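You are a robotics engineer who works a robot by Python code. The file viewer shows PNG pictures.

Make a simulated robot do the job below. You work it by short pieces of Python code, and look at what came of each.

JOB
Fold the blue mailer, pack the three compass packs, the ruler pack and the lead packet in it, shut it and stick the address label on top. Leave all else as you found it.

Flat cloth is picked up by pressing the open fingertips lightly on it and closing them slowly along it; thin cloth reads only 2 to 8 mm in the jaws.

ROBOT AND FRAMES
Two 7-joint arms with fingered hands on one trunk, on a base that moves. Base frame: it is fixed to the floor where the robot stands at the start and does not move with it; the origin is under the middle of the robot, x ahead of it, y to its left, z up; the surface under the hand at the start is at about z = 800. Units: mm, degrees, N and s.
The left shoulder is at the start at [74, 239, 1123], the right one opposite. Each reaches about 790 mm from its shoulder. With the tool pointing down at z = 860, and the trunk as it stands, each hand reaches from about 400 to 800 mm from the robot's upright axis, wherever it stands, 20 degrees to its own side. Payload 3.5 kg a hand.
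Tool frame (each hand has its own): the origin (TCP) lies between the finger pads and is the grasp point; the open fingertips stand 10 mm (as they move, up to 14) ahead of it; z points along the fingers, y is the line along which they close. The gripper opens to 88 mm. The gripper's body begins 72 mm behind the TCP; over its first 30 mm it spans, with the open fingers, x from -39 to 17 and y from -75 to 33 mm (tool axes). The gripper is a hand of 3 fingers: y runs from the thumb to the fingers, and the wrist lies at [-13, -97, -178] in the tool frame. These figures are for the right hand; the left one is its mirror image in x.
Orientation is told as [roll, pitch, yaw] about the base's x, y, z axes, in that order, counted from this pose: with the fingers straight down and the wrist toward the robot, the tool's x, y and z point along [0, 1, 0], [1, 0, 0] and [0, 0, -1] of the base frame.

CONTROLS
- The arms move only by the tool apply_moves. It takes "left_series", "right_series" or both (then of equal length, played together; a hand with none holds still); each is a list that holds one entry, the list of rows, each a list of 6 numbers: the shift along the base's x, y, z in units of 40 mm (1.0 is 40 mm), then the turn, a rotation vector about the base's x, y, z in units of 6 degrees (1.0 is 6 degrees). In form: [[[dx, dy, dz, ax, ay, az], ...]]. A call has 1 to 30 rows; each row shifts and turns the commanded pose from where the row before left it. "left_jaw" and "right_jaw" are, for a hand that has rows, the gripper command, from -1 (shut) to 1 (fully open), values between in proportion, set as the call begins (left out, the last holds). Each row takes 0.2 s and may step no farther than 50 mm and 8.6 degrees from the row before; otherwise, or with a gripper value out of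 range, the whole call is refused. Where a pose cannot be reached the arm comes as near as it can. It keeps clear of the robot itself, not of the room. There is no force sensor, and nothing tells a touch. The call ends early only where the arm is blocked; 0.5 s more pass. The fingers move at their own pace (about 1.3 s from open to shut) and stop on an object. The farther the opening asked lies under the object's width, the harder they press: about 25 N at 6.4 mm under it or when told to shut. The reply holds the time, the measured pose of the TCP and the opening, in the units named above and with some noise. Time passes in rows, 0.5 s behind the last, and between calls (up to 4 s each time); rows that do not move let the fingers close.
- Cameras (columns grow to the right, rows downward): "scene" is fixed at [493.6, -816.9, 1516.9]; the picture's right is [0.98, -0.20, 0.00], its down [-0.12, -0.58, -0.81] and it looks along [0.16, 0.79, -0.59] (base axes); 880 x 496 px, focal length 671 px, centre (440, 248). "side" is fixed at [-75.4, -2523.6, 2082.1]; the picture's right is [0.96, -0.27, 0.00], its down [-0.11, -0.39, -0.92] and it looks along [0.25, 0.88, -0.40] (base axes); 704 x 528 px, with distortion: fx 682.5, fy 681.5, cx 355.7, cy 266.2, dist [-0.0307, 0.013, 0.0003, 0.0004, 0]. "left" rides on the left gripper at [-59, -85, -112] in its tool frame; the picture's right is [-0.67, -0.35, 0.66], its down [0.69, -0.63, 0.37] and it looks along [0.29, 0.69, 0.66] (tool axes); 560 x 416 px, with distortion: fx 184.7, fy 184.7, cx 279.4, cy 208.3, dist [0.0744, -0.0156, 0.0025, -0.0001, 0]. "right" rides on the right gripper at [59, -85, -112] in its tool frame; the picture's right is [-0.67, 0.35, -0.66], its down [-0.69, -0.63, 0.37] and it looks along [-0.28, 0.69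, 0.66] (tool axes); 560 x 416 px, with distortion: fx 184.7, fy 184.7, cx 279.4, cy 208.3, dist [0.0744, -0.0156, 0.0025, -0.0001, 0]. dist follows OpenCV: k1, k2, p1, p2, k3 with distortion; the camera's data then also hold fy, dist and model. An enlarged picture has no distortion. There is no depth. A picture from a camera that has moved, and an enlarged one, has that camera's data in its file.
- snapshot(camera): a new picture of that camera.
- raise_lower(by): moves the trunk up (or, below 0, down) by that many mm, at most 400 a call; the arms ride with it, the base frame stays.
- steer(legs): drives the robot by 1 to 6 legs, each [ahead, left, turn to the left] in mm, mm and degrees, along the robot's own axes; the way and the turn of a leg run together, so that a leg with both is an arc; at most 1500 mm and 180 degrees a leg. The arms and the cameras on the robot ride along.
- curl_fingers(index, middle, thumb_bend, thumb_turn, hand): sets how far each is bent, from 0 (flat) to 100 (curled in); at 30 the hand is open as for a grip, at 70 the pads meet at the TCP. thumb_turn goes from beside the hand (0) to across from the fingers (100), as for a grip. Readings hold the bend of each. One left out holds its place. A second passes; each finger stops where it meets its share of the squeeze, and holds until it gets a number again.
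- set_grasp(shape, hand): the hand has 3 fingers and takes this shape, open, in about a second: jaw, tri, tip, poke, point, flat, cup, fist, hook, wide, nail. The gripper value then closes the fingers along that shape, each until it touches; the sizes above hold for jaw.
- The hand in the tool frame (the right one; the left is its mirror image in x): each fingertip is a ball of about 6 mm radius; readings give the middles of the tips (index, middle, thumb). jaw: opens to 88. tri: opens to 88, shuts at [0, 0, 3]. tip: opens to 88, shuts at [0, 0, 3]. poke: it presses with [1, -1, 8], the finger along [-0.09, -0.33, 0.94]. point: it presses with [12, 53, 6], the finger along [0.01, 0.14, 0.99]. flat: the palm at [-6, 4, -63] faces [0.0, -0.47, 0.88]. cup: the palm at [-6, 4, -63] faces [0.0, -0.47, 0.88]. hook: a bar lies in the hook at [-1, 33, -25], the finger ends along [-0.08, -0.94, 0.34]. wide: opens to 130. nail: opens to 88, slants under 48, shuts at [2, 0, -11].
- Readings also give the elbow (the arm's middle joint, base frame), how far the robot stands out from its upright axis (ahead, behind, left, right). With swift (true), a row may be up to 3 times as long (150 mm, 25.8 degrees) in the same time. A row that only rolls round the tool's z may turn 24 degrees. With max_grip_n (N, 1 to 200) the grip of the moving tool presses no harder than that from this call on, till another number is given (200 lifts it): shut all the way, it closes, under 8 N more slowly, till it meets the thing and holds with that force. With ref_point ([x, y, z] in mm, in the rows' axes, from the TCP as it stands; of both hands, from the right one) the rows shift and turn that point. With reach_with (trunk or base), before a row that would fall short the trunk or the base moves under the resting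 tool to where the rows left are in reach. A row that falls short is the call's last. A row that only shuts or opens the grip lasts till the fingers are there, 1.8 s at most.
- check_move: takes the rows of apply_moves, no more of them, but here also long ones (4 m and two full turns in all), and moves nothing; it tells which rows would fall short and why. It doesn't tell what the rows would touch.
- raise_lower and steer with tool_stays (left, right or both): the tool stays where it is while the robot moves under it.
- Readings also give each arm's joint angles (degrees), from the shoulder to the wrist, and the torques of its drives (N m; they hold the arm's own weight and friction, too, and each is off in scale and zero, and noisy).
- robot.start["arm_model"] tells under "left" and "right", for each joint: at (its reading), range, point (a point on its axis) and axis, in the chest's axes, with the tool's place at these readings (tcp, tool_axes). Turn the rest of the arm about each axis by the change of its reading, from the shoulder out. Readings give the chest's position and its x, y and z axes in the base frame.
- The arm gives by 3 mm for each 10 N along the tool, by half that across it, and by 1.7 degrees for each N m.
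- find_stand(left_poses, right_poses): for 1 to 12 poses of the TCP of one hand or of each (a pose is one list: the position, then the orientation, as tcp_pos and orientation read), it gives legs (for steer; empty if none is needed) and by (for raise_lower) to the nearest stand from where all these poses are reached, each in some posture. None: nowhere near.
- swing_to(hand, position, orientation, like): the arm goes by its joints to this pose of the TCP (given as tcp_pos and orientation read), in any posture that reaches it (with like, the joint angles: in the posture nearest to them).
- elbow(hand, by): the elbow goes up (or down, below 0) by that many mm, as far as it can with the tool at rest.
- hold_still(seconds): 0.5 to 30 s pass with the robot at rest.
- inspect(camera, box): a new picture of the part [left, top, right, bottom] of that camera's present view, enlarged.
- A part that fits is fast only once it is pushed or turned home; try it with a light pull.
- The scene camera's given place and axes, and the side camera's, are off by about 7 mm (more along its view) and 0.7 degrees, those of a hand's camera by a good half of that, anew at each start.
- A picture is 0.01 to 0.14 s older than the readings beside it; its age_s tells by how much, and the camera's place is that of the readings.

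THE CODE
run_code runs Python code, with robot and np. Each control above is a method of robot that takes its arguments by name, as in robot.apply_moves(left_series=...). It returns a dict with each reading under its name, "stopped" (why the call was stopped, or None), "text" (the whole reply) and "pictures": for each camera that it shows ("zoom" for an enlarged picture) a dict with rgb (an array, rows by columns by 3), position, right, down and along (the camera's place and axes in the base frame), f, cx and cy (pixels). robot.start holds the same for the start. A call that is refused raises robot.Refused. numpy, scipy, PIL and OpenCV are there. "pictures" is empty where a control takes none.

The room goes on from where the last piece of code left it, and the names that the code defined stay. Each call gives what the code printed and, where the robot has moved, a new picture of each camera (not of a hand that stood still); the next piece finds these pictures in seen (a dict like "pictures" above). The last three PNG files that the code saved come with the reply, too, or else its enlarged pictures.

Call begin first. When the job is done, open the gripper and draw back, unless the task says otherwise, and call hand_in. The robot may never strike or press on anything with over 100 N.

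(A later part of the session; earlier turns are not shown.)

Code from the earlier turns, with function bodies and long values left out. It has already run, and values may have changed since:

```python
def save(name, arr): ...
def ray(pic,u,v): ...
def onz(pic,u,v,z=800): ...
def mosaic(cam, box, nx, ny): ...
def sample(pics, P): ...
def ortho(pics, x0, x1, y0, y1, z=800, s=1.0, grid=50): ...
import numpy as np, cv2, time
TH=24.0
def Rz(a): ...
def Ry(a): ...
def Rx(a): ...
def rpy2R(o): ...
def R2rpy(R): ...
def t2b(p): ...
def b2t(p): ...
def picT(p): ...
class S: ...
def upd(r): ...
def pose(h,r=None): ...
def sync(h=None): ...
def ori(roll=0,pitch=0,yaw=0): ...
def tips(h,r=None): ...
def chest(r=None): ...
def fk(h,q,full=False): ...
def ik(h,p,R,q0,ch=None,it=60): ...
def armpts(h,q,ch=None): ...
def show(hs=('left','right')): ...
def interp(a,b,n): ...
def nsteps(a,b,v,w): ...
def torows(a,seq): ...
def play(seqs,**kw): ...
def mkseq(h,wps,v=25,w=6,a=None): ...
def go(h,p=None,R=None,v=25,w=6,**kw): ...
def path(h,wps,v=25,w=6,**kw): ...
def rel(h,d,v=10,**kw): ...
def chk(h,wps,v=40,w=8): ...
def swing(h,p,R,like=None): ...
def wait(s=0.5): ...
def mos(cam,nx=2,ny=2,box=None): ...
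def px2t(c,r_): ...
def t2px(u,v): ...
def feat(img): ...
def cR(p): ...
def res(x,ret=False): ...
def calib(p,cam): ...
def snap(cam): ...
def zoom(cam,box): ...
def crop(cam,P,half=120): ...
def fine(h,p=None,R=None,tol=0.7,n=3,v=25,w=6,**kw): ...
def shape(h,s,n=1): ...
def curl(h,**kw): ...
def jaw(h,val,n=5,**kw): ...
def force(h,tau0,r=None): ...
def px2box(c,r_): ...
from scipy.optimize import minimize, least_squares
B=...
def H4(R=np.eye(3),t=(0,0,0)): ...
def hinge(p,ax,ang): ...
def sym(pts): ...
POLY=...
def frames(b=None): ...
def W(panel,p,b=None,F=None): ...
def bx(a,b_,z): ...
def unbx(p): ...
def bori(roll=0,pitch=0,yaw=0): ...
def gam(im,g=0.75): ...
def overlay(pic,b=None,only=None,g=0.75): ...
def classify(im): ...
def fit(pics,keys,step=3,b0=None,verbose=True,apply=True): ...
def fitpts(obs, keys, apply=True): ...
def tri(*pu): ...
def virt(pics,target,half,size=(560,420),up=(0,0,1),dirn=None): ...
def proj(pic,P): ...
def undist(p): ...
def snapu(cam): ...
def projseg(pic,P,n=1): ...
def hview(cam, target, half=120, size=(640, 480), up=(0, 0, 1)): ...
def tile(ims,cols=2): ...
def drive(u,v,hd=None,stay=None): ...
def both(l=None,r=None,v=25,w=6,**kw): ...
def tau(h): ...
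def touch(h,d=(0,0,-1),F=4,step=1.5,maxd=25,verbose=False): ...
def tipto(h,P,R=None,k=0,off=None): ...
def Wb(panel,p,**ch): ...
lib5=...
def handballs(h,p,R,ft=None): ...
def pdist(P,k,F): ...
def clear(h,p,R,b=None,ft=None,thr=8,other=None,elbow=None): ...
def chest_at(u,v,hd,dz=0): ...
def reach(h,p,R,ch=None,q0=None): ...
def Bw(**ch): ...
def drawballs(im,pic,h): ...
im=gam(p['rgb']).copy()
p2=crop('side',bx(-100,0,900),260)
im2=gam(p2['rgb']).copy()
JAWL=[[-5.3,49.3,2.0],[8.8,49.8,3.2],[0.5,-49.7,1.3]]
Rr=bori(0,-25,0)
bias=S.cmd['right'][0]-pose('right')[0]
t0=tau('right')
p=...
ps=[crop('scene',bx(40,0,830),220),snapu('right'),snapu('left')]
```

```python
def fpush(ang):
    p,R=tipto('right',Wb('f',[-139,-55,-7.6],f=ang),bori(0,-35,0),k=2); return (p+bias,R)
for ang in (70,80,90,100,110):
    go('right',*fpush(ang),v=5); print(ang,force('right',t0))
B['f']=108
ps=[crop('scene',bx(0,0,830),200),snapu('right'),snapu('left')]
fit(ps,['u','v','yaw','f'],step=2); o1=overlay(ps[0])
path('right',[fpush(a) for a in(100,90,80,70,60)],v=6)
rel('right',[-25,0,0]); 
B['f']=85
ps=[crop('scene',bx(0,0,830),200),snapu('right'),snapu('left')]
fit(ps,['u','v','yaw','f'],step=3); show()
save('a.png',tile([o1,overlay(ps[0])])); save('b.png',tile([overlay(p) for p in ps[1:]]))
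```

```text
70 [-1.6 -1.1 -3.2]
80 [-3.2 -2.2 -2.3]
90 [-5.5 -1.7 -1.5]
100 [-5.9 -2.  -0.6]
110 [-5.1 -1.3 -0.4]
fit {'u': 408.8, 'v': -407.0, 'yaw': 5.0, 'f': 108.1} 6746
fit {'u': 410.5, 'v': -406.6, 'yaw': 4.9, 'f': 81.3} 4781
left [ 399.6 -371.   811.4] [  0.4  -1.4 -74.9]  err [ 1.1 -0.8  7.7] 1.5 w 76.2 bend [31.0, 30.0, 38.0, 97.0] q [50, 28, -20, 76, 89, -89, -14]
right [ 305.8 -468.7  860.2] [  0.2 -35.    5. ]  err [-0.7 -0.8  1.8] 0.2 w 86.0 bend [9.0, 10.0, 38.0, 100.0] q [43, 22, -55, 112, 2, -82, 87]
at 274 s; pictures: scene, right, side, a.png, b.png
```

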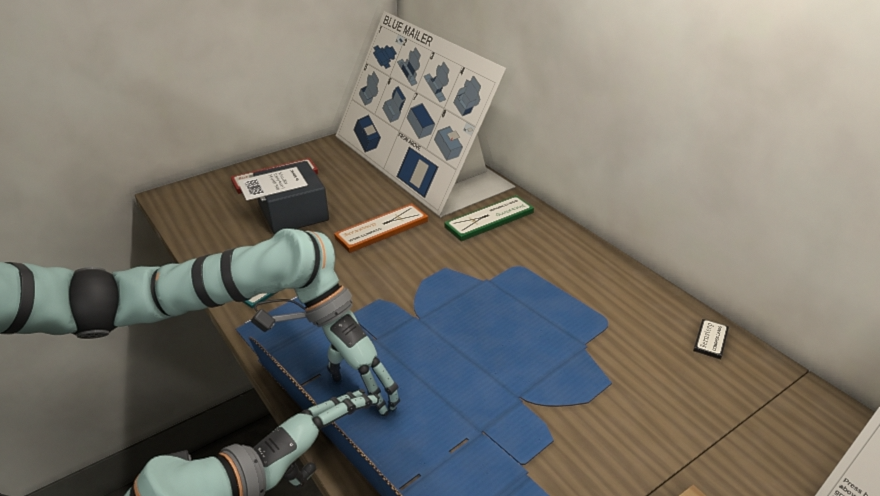

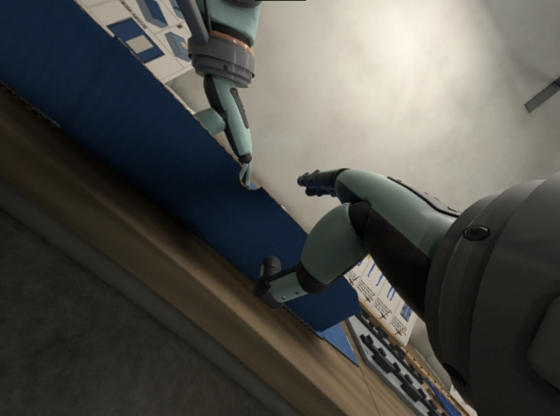

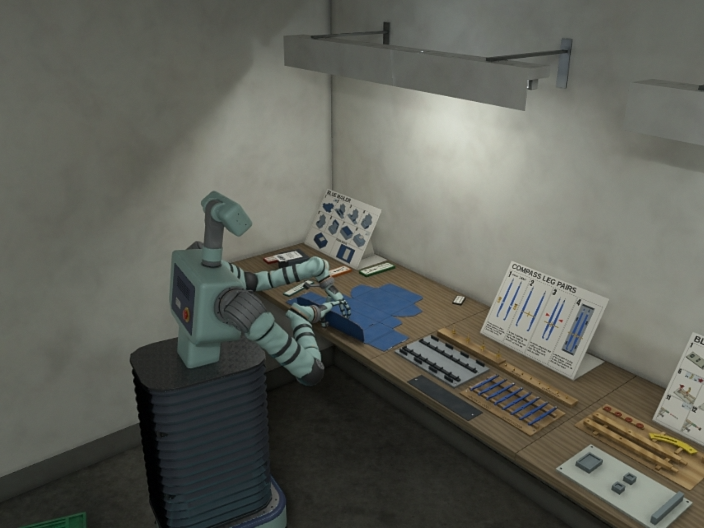

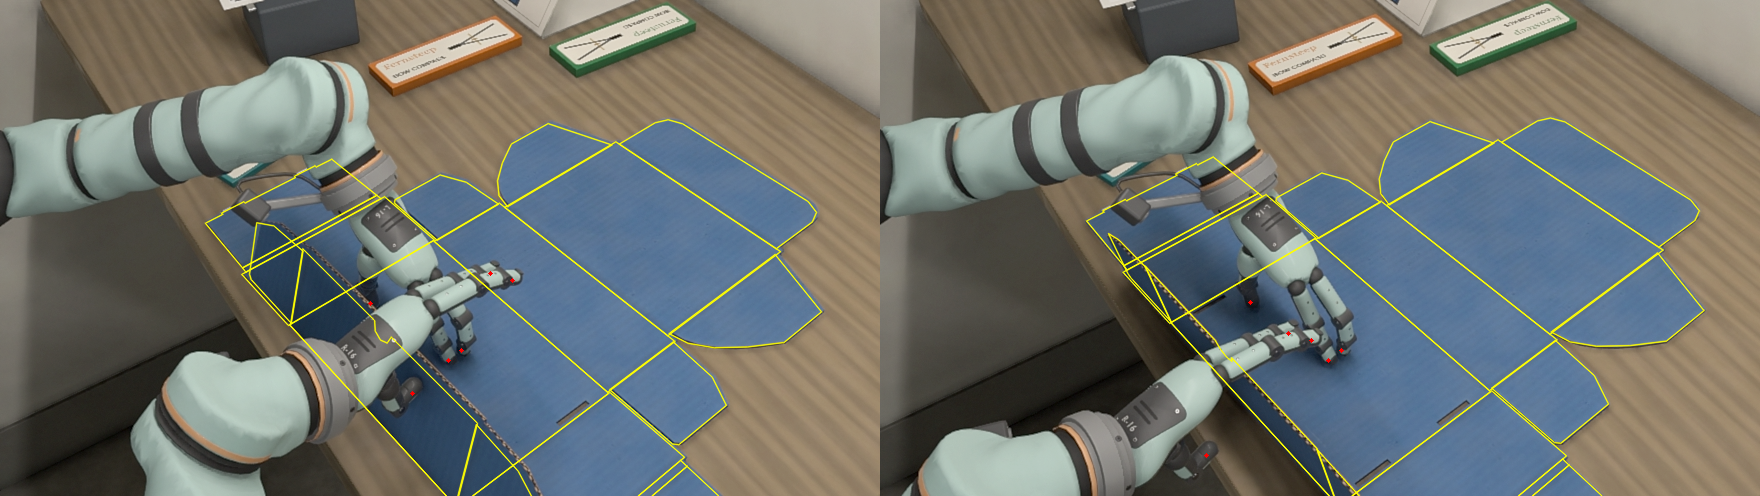

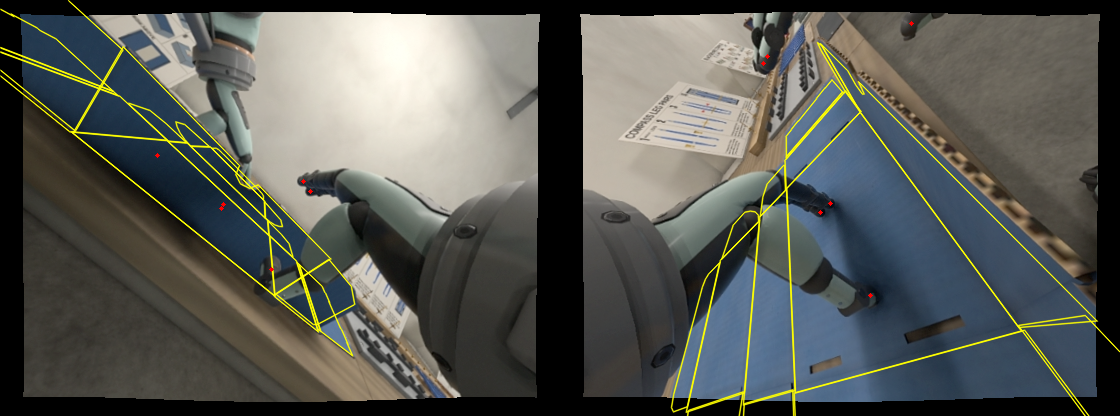

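```python
B.update(u=408.6,v=-407.1,yaw=5.1)
path('right',[fpush(a) for a in(65,80,90,100,110,116,121)],v=6); print(force('right',t0)); wait(1.5)
path('right',[fpush(a) for a in(110,100,90,80,70)],v=6)
rel('right',[-20,0,0]); 
B['f']=88
pL=hview('left',bx(-76,-60,850),70); pS=crop('scene',bx(-76,120,850),70)
save('a.png',tile([overlay(pL,only=['f','eFL','eFR']),overlay(pS,only=['f','eFL','eFR'])]))
```

```text
[-7.1 -1.6  0.9]
at 287 s; pictures: scene, right, side, a.png
```

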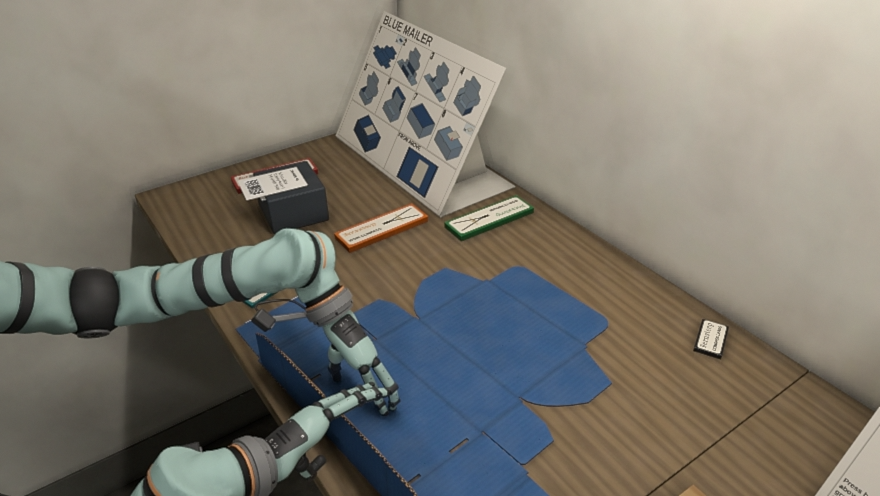

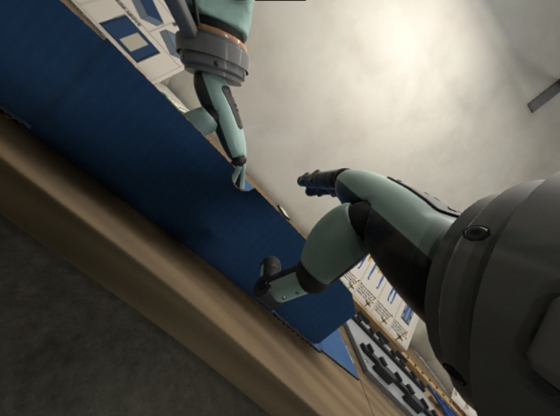

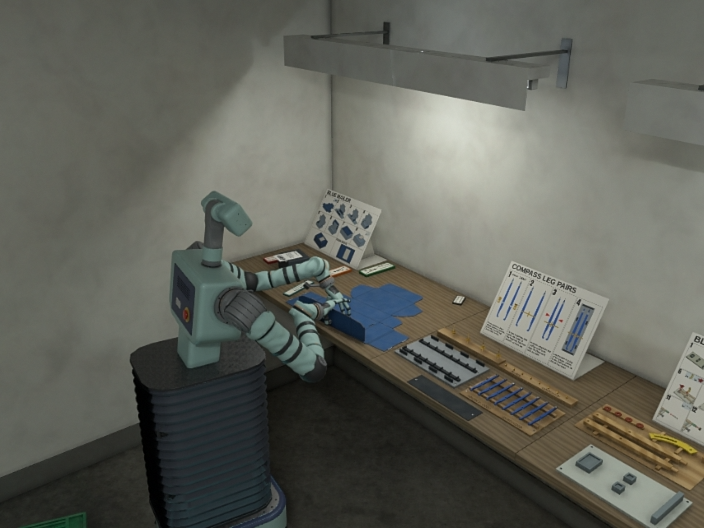

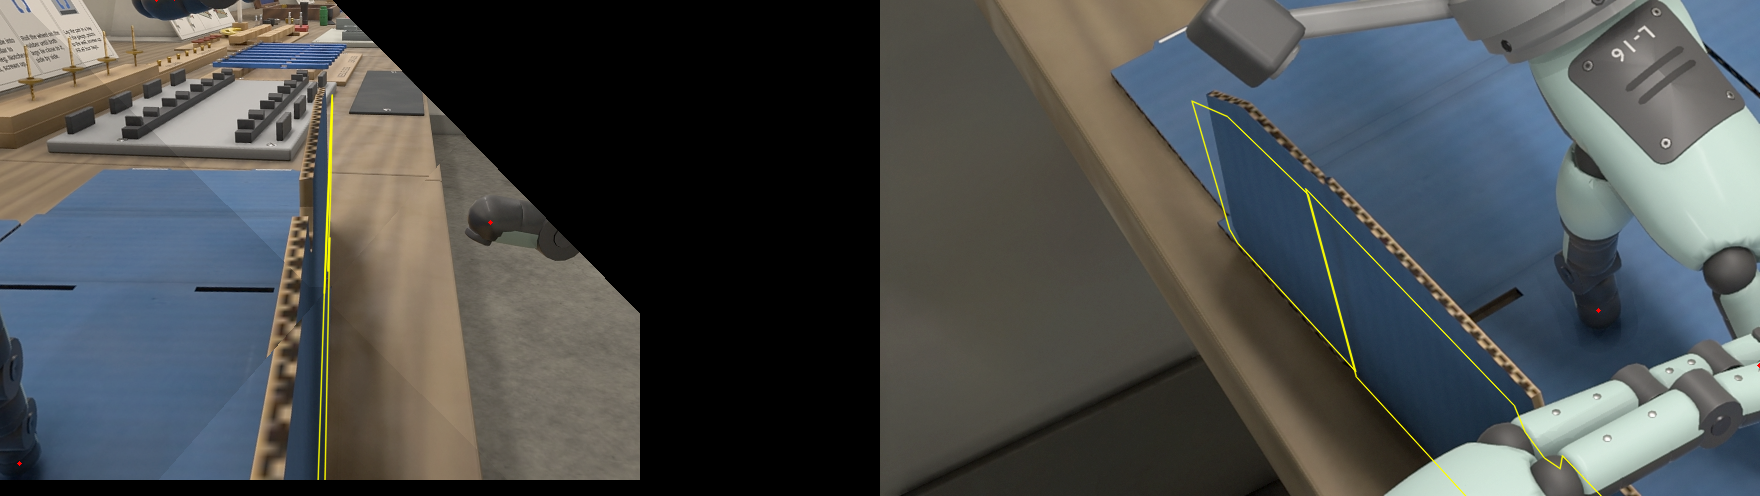

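```python
B['f']=93
def tilted(th,**ch):
    b=dict(B); hp=bx(76.3,0,801.6); c=hp+Rz(B['yaw'])@Ry(th)@np.array([-76.3,0,0])
    b.update(u=c[0],v=c[1],z=c[2],pitch=th,k=th); b.update(ch); return b
SHUTR=[[5,7.6,3],[-9,7.6,3],[0,-7.6,3]]
PL=(bx(100,45,811),Rz(B['yaw'])@Ry(15)@ori(0,-5,-80))
for ch in [chest_at(-150,-400,-15),chest_at(-130,-400,-22),chest_at(-100,-420,-15)]:
    print(reach('left',*PL,ch))
    for th,pit in((0,-8),(20,5),(42,20)):
        b=tilted(th); pr=(W('f',[-139,-40,0],b),bori(0,pit,0))
        q,e,el=reach('right',*pr,ch)
        print(th,q,e,el,{k:v for k,v in clear('right',*pr,b,SHUTR,other=PL+(JAWL,)).items() if 'T-' not in k},{k:v for k,v in clear('left',*PL,b,JAWL,thr=20,elbow=reach('left',*PL,ch)[2]).items() if 'T-' not in k})
```

```text
([61, 30, -14, 42, 105, -97, -25], 0.0, array([ 253.5, -165.2,  990. ]))
0 [52, 9, -45, 103, 41, -107, 79] 0.0 [  66.9 -689.1  908.5] {'idx-f': 7} {'thb-base': 16, 'idx-k': 14, 'mid-k': 10, 'thb-k': 11, 'thb-eBL': 16, 'idx-table': 17, 'mid-table': 14, 'thb-table': 14}
20 [64, 2, -34, 88, 61, -122, 79] 0.2 [ 114.5 -652.5  960.3] {'idx-f': 6} {'thb-base': 16, 'idx-k': 14, 'mid-k': 10, 'thb-k': 11, 'thb-eBL': 16, 'idx-table': 17, 'mid-table': 14, 'thb-table': 14}
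42 [86, -3, -28, 51, 73, -120, 69] 0.0 [ 157.6 -607.  1062.9] {'idx-f': 5} {'thb-base': 16, 'cam-f': 19, 'idx-k': 14, 'mid-k': 10, 'thb-k': 11, 'cam-eFL': 15, 'arm-eFL': -13, 'thb-eBL': 16, 'idx-table': 17, 'mid-table': 14, 'thb-table': 14}
([46, 40, -10, 65, 109, -97, -14], 0.1, array([ 266.1, -128.6,  954.5]))
0 [53, 4, -49, 101, 41, -105, 77] 0.0 [  60.3 -685.6  911.2] {'idx-f': 7} {'thb-base': 16, 'idx-k': 14, 'mid-k': 10, 'thb-k': 11, 'thb-eBL': 16, 'idx-table': 17, 'mid-table': 14, 'thb-table': 14}
20 [66, -4, -38, 85, 60, -120, 77] 0.3 [ 107.6 -649.1  964.9] {'idx-f': 6} {'thb-base': 16, 'idx-k': 14, 'mid-k': 10, 'thb-k': 11, 'thb-eBL': 16, 'idx-table': 17, 'mid-table': 14, 'thb-table': 14}
42 [90, -10, -29, 45, 71, -116, 65] 0.0 [ 149.5 -599.9 1074.6] {'idx-f': 5} {'thb-base': 16, 'cam-f': 19, 'idx-k': 14, 'mid-k': 10, 'thb-k': 11, 'cam-eFL': 15, 'arm-eFL': -13, 'thb-eBL': 16, 'arm-iL': 8, 'idx-table': 17, 'mid-table': 14, 'thb-table': 14}
([48, 35, -14, 67, 108, -98, -13], 0.0, array([ 266.6, -128.8,  949.3]))
0 [44, 4, -47, 112, 38, -117, 82] 0.0 [  86.7 -684.5  879.9] {'idx-f': 7} {'thb-base': 16, 'idx-k': 14, 'mid-k': 10, 'thb-k': 11, 'thb-eBL': 16, 'idx-table': 17, 'mid-table': 14, 'thb-table': 14}
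20 [56, -5, -33, 98, 60, -136, 86] 0.0 [ 135.6 -641.   924.8] {'idx-f': 6} {'thb-base': 16, 'idx-k': 14, 'mid-k': 10, 'thb-k': 11, 'thb-eBL': 16, 'idx-table': 17, 'mid-table': 14, 'thb-table': 14}
42 [77, -7, -24, 69, 76, -139, 85] 0.0 [ 190.1 -618.5 1014.7] {'idx-f': 5} {'thb-base': 16, 'cam-f': 19, 'idx-k': 14, 'mid-k': 10, 'thb-k': 11, 'cam-eFL': 15, 'arm-eFL': -14, 'thb-eBL': 16, 'arm-sL': 20, 'arm-pL': 18, 'arm-iL': 4, 'idx-table': 17, 'mid-table': 14, 'thb-table': 14}
at 287 s; pictures: none, as the robot has not moved
```

```python
path('right',[(S.cmd['right'][0]+[-10,0,40],None),(bx(-90,-60,950),bori(0,-8,0))],v=20)
rel('left',[0,0,140],v=25)
drive(-140,-410,-14)
shape('right','jaw',2)
for val in (-0.3,-0.7,-1):
    jaw('right',val,6,max_grip_n=14); print(val,S.r['right_fingertips'],S.r['right_grip_width'])
jaw('right',-0.1,6)
PL=(bx(100,52,811),Rz(B['yaw'])@Ry(15)@ori(0,-8,-80))
go('left',PL[0]+[0,0,120],PL[1])
go('left',PL[0]+[0,0,40],PL[1])
r=upd(robot.elbow(hand='left',by=130)); print(b2t(r['left_elbow']))
fine('left',PL[0]+[0,0,14],v=15); print(tips('left'))
print(clear('left',*PL,tilted(42),JAWL,thr=25,elbow=b2t(S.r['left_elbow'])))
show()
```

```text
robot [-140.  -412.6] -13.9
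-0.3 [[5.1, 21.3, 4.0], [-8.1, 21.9, 3.9], [0.3, -22.2, 3.2]] 30.4
-0.7 [[5.2, 12.0, 2.3], [-8.6, 11.8, 3.1], [0.4, -13.0, 2.1]] 15.1
-1 [[2.0, 1.8, 2.9], [-8.5, -0.2, 1.4], [-1.5, -3.8, 2.0]] 0.0
[ 280.2  -97.8 1109.8]
[[ 511.7 -392.4  827.2]
 [ 525.1 -389.9  822.5]
 [ 489.  -297.5  819. ]]
{'idxT-base': 24, 'thb-base': 14, 'thbT-base': 7, 'idx-k': 16, 'idxT-k': 6, 'mid-k': 13, 'midT-k': 1, 'thb-k': 8, 'thbT-k': -4, 'cam-eFL': 16, 'thb-eBL': 10, 'thbT-eBL': 7, 'thb-sL': 16, 'thbT-sL': 14, 'idx-table': 20, 'idxT-table': 9, 'mid-table': 16, 'midT-table': 4, 'thb-table': 11, 'thbT-table': -1}
left [ 503.5 -345.2  824.5] [-14.7  -5.3 -73.2]  err [ 1.2  1.7 -0.3] 0.2 w 82.4 bend [31.0, 30.0, 34.0, 97.0] q [74, 52, -75, 55, 153, -66, -40]
right [ 382.  -518.5  950.1] [-0.1 -8.   1.1]  err [-1.8  0.9 -0.1] 0.1 w 38.5 bend [52.0, 52.0, 53.0, 100.0] q [60, 12, -33, 106, 56, -122, 82]
at 314 s; pictures: scene, right, left, side
```

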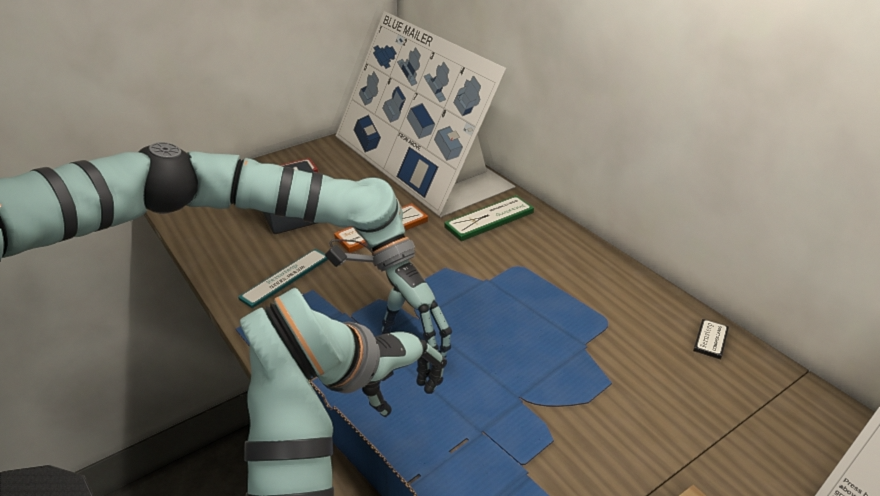

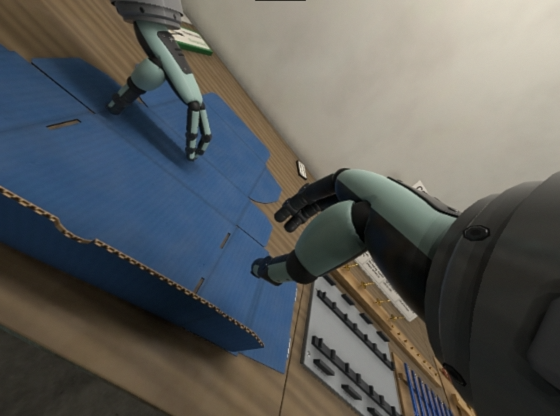

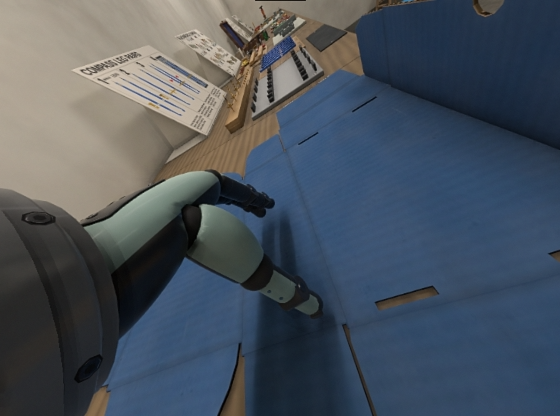

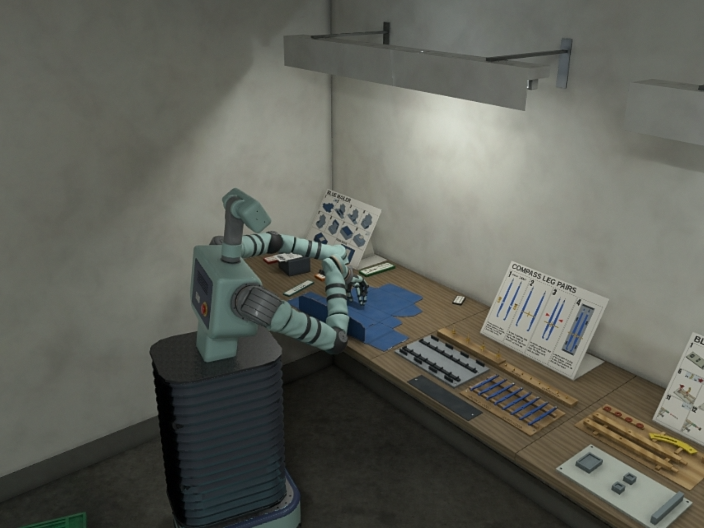

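```python
go('left',bx(97,50,824),Rz(B['yaw'])@Ry(10)@ori(0,-3,-85)); print([unbx(t) for t in tips('left')])
touch('left',F=12); print([unbx(t) for t in tips('left')])
g=W('f',[-137,-40,0]); Rr=bori(0,-6,0)
go('right',g+[0,0,45],Rr); fine('right',g,Rr,v=10)
jaw('right',-1,8,max_grip_n=14); print(S.r['right_fingertips'],S.r['right_grip_width'])
bias=S.cmd['right'][0]-g
t0=tau('right')
def lift(th): return (W('f',[-137,-40,0],tilted(th))+bias,bori(0,-6+th*0.62,0))
for th in(5,10,15,20):
    go('right',*lift(th),v=6); print(th,force('right',t0),S.r['right_grip_width'])
p=crop('scene',bx(40,0,850),220); save('a.png',overlay(p,tilted(20))); show()
```

```text
[array([ 97.1,   2.1, 825.7]), array([111. ,   2.2, 822. ]), array([ 93.1,  99.8, 822.9])]
touch left went 18.0 at [ 500.6 -346.6  811.5] F [-1.3  2.4 13.7]
[array([ 96. ,   4.1, 811.5]), array([110.4,   3.3, 809.7]), array([ 91.9, 102.6, 808.8])]
[[6.8, 4.6, 4.0], [-9.9, 4.4, 3.2], [0.8, -5.6, 1.7]] 0.8
5 [-1.4  1.6 -1.1] 0.0
10 [-1.1  3.3 -2.1] 0.0
15 [-1.8  2.  -2.7] 0.0
20 [-2.6  2.6 -1.9] 0.7
left [ 502.  -347.2  811.7] [ -9.6  -2.3 -79.4]  err [1.2 1.5 5.7] 0.4 w 77.6 bend [31.0, 30.0, 38.0, 97.0] q [71, 49, -67, 54, 142, -70, -40]
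right [ 367.6 -451.8  909.2] [0.  6.4 5.3]  err [-0.9  0.6 -0. ] 0.2 w 0.7 bend [71.0, 70.0, 69.0, 100.0] q [72, 12, -47, 91, 73, -118, 91]
at 336 s; pictures: scene, right, left, side, a.png
```

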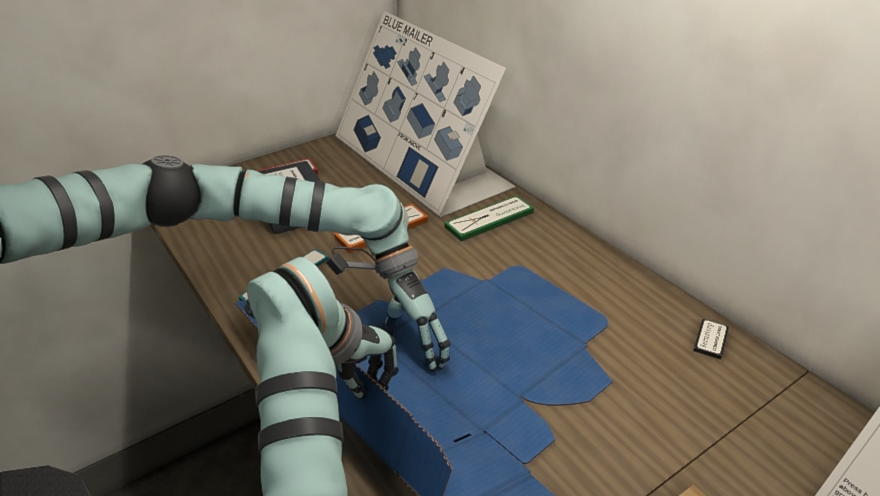

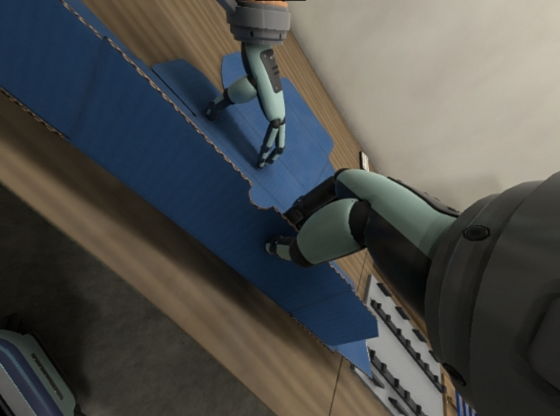

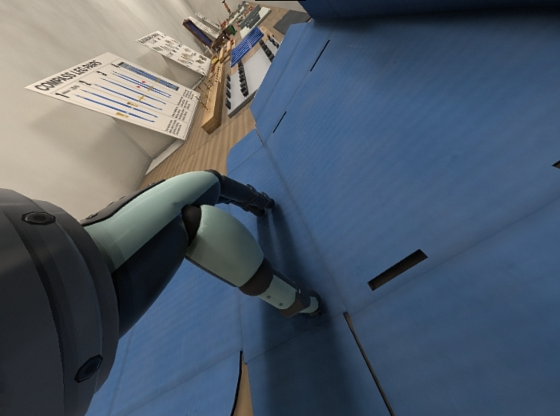

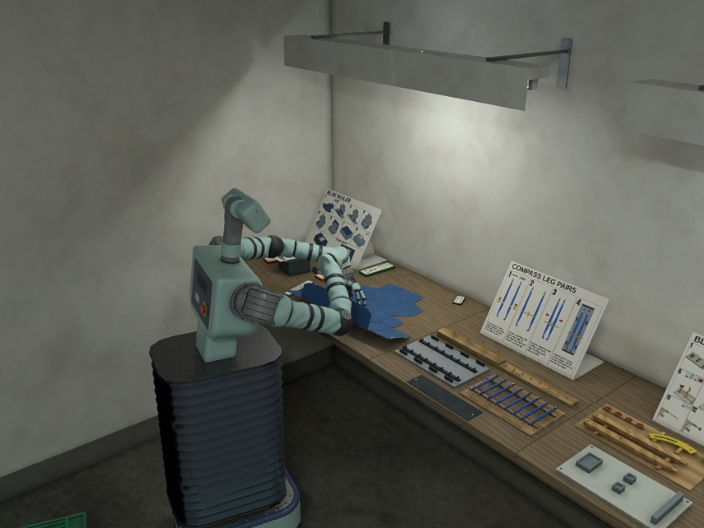

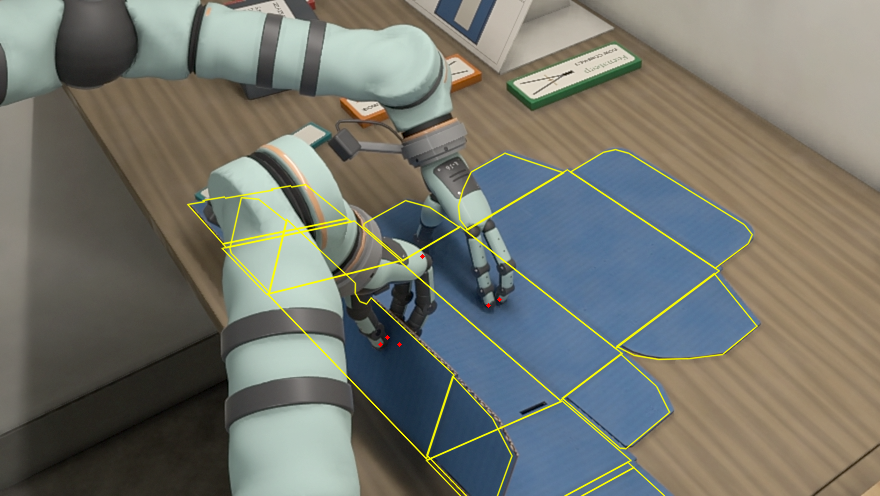

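```python
nt=lambda d:{k:v for k,v in d.items() if 'T-' not in k}
mx=20
for th in(28,34,38,42,45):
    c=nt(clear('left',*pose('left'),tilted(th),thr=14,elbow=b2t(S.r['left_elbow']),other=lift(th)+(SHUTR,)))
    c={k:v for k,v in c.items() if k[:3] in('cam','arm','rin','wri') or 'other' in k}
    print(th,c)
    if all(v>4 for v in c.values()): mx=th
    else: break
print(mx)
path('right',[lift(t) for t in np.linspace(20,mx,5)[1:]],v=6); print(force('right',t0)); wait(2)
p=crop('scene',bx(40,0,880),220); o1=overlay(p,tilted(mx))
path('right',[lift(t) for t in np.linspace(mx,18,5)[1:]],v=6); print(force('right',t0))
# lift the left hand off, then put the base down
path('left',[(S.cmd['left'][0]+[0,0,30],None),(S.cmd['left'][0]+[10,0,170],None)],v=15)
p=crop('scene',bx(40,0,880),220)
save('a.png',tile([o1,overlay(p,tilted(18))])); show()
```

```text
28 {}
34 {}
38 {}
42 {'cam-eFL': 12}
45 {'cam-eFL': 8}
45
[-4.7  5.3 -2.3]
[-1.4  0.9 -1.3]
left [ 511.4 -348.7  974.2] [-10.1  -2.2 -79.5]  err [ 0.6 -0.1 -1.8] 0.2 w 86.7 bend [31.0, 30.0, 31.0, 97.0] q [85, 57, -64, 60, 147, -85, -22]
right [ 363.6 -451.9  904.9] [-0.1  5.1  5.4]  err [-1.2  0.9 -0.1] 0.3 w 0.8 bend [71.0, 71.0, 69.0, 100.0] q [73, 15, -51, 94, 73, -115, 94]
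at 351 s; pictures: scene, right, left, side, a.png
```

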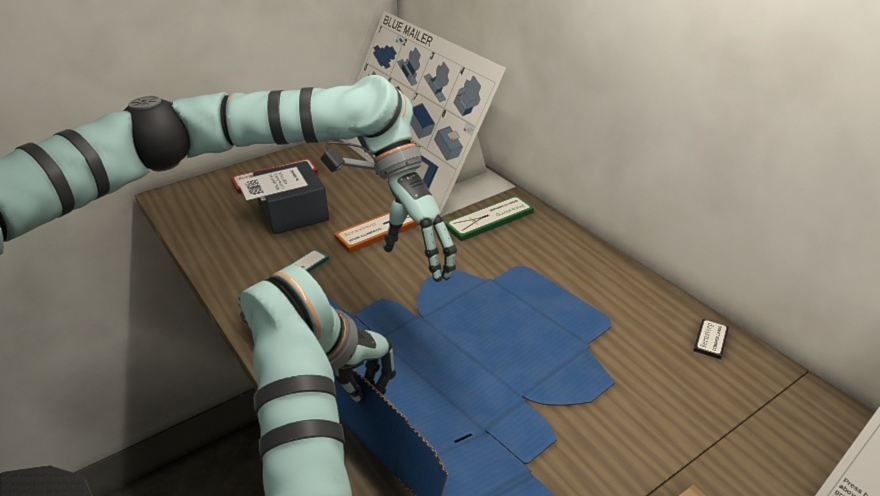

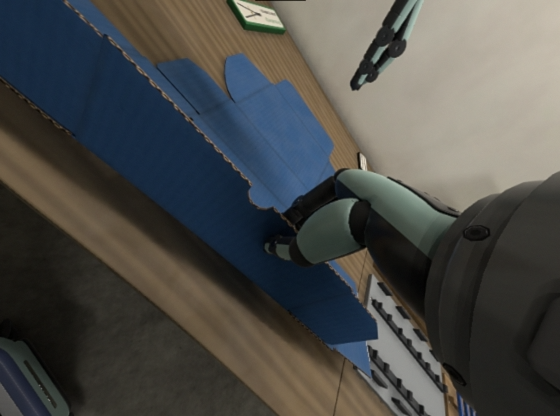

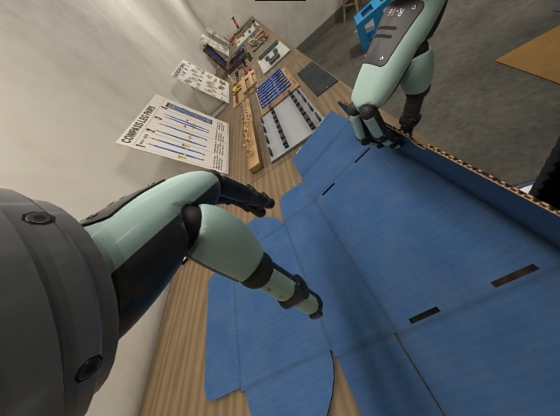

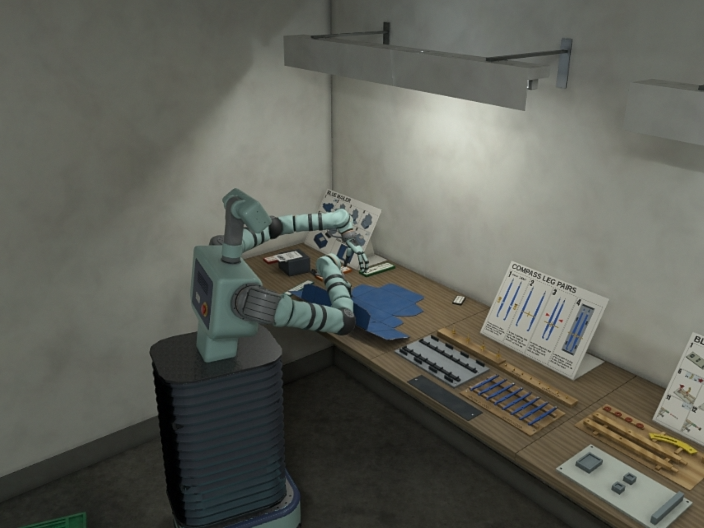

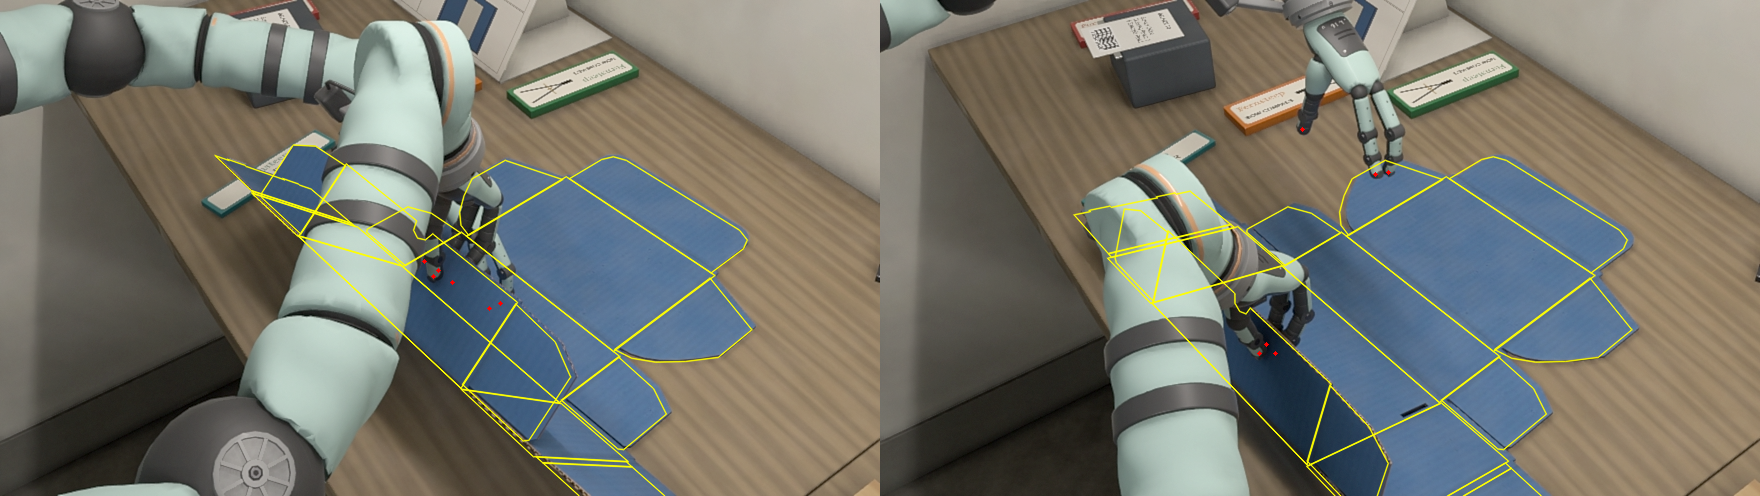

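```python
path('right',[lift(t) for t in (12,6,0)],v=6); print(force('right',t0))
jaw('right',-0.2,5)
rel('right',[0,0,50],v=15)
go('right',bx(-60,-230,960),bori(0,-10,30))
B['k']=15
ps=[crop('scene',bx(110,0,830),240),snapu('right'),snapu('left')]
fit(ps,['u','v','yaw','k','lid','f'],step=3); show()
save('a.png',overlay(ps[0])); save('b.png',tile([overlay(p) for p in ps[1:]]))
```

```text
[-0.8  2.8 -0.1]
fit {'u': 414.6, 'v': -401.2, 'yaw': 1.6, 'k': -0.2, 'lid': -1.1, 'f': 90.0} 17275
left [ 510.9 -350.   974.2] [-10.   -2.1 -79.5]  err [ 0.2 -1.3 -1.8] 0.1 w 86.7 bend [31.0, 30.0, 31.0, 97.0] q [85, 57, -64, 60, 147, -85, -22]
right [ 367.7 -642.6  961.7] [  0. -10.  35.]  err [-1.6 -1.1  1.7] 0.1 w 34.9 bend [54.0, 54.0, 54.0, 100.0] q [59, 49, -33, 107, 88, -78, 29]
at 359 s; pictures: scene, right, side, a.png, b.png
```

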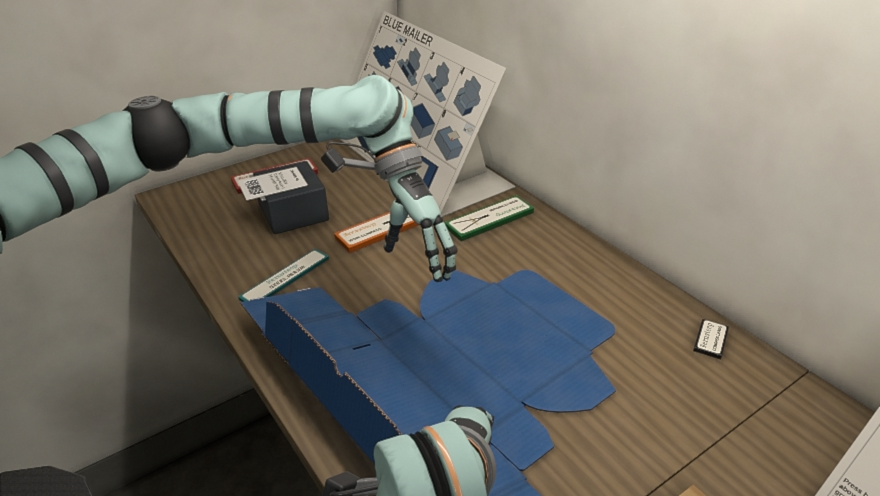

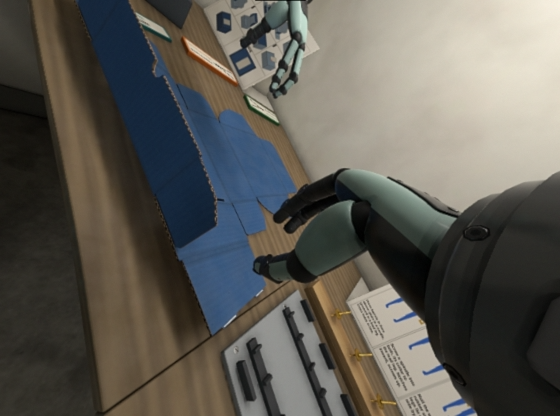

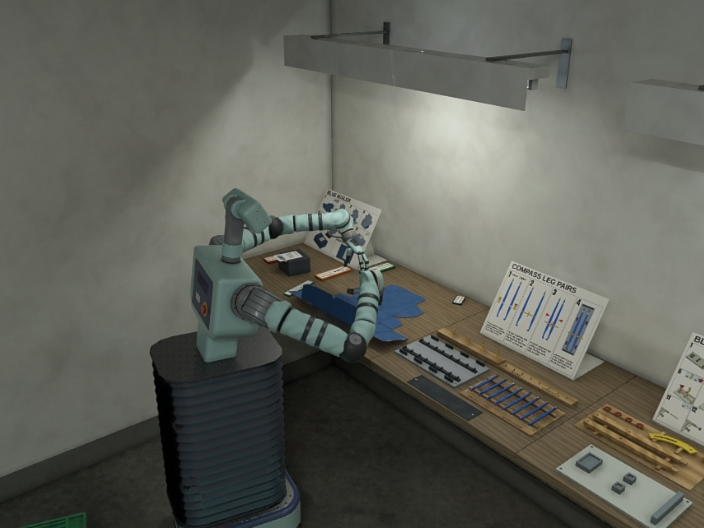

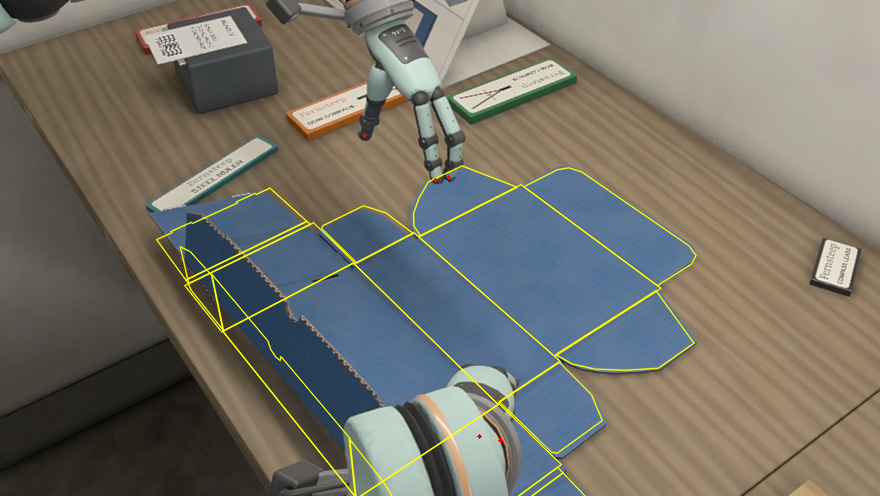

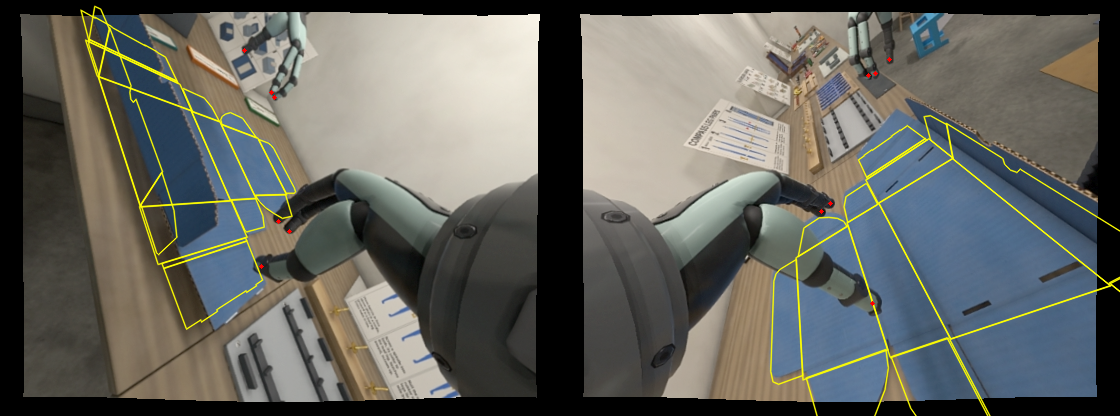

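```python
def fitg(pics,setter,x0,step,verbose=True):
    data=[]
    for p in pics:
        bl,bg=classify(p['rgb']); data.append((p,bg.astype(np.float32)-bl.astype(np.float32)))
    x0=np.array(x0,float); step=np.array(step,float)
    def cost(x):
        F=frames(setter(x0+x*step)); c=0
        Ps=[W(k,np.c_[np.array(pl),np.full(len(pl),dz)],F=F) for k,pl in POLY.items() for dz in(-1.4,1.4)]
        for p,wt in data:
            m=np.zeros(wt.shape,np.uint8)
            for P in Ps: cv2.fillPoly(m,[np.round(projseg(p,P)*8).astype(np.int32)],1,8,3)
            c+=wt[m>0].sum()-wt[wt<0].sum()
        return c
    n=len(x0); x=np.zeros(n)
    for sc_ in(1,0.5,0.3):
        s=minimize(cost,x,method='Nelder-Mead',options=dict(initial_simplex=np.vstack([x,x+sc_*np.eye(n)]),xatol=0.03,fatol=5,maxfev=100*n)); x=s.x
    print('fitg',x0+x*step,int(s.fun)); return x0+x*step
def st(x):
    B.update(u=x[0],v=x[1],yaw=x[2],lid=0,k=0,f=x[4]); return tilted(x[3])
x=fitg(ps,st,[413,-402,2,13,91],[3,3,1,3,3]); bt=st(x); B['k']=x[3]
save('a.png',overlay(ps[0],bt))
JAWR=[[5.5,49.3,2.2],[-8.7,48.9,2.9],[0.8,-50.5,1.4]]
for yaw,a,b_ in((45,-15,-10),(60,-15,-20),(75,-15,-10),(85,-15,-10)):
    print(yaw,[nt(clear('right',bx(a,b_,811),bori(0,0,yaw),Bw(k=k,lid=l),JAWR,thr=14)) for k,l in((118,9),)])
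for yaw,a,b_ in((60,-15,-20),(80,-20,-10)):
    print(yaw,[nt(clear('right',bx(a,b_,811),Rz(B['yaw'])@Ry(-15)@ori(0,0,yaw),Bw(k=k,lid=l),JAWR,thr=14)) for k,l in((118,9),)])
```

```text
fitg [ 410.7 -408.     2.6   17.1   86.3] 7141
45 [{'idx-base': 10, 'mid-base': 11, 'thb-base': 13, 'thb-f': 14, 'mid-k': 10, 'mid-lid': 13, 'palm-lid': 10, 'ring-lid': -15, 'wrist-lid': -39, 'ring-tuck': 6, 'wrist-tuck': -44, 'ring-dR': 1, 'wrist-dR': -29, 'idx-table': 14}]
60 [{'idx-base': 10, 'mid-base': 11, 'thb-base': 13, 'palm-lid': 2, 'ring-lid': -15, 'wrist-lid': -59, 'ring-tuck': 7, 'wrist-tuck': -55, 'ring-dR': -6, 'wrist-dR': -54, 'idx-table': 14}]
75 [{'idx-base': 10, 'mid-base': 11, 'thb-base': 13, 'palm-lid': -8, 'ring-lid': -15, 'wrist-lid': -46, 'ring-tuck': 10, 'wrist-tuck': -41, 'ring-dR': -8, 'wrist-dR': -46, 'idx-table': 14}]
85 [{'idx-base': 10, 'mid-base': 11, 'thb-base': 13, 'palm-lid': -14, 'ring-lid': -14, 'wrist-lid': -32, 'cam-lid': 11, 'wrist-tuck': -24, 'ring-dR': -14, 'wrist-dR': -32, 'idx-table': 14}]
60 [{'thb-base': 5, 'thb-f': 13, 'palm-f': 10, 'ring-f': 4, 'ring-lid': 1, 'wrist-lid': -14, 'ring-tuck': 11, 'wrist-tuck': -16, 'ring-dR': 7, 'wrist-dR': -11, 'thb-table': 8}]
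80 [{'idx-base': 11, 'thb-base': 10, 'ring-lid': -15, 'wrist-lid': -42, 'ring-tuck': 7, 'wrist-tuck': -42, 'ring-dR': 2, 'wrist-dR': -39, 'thb-table': 13}]
at 359 s; pictures: a.png
```

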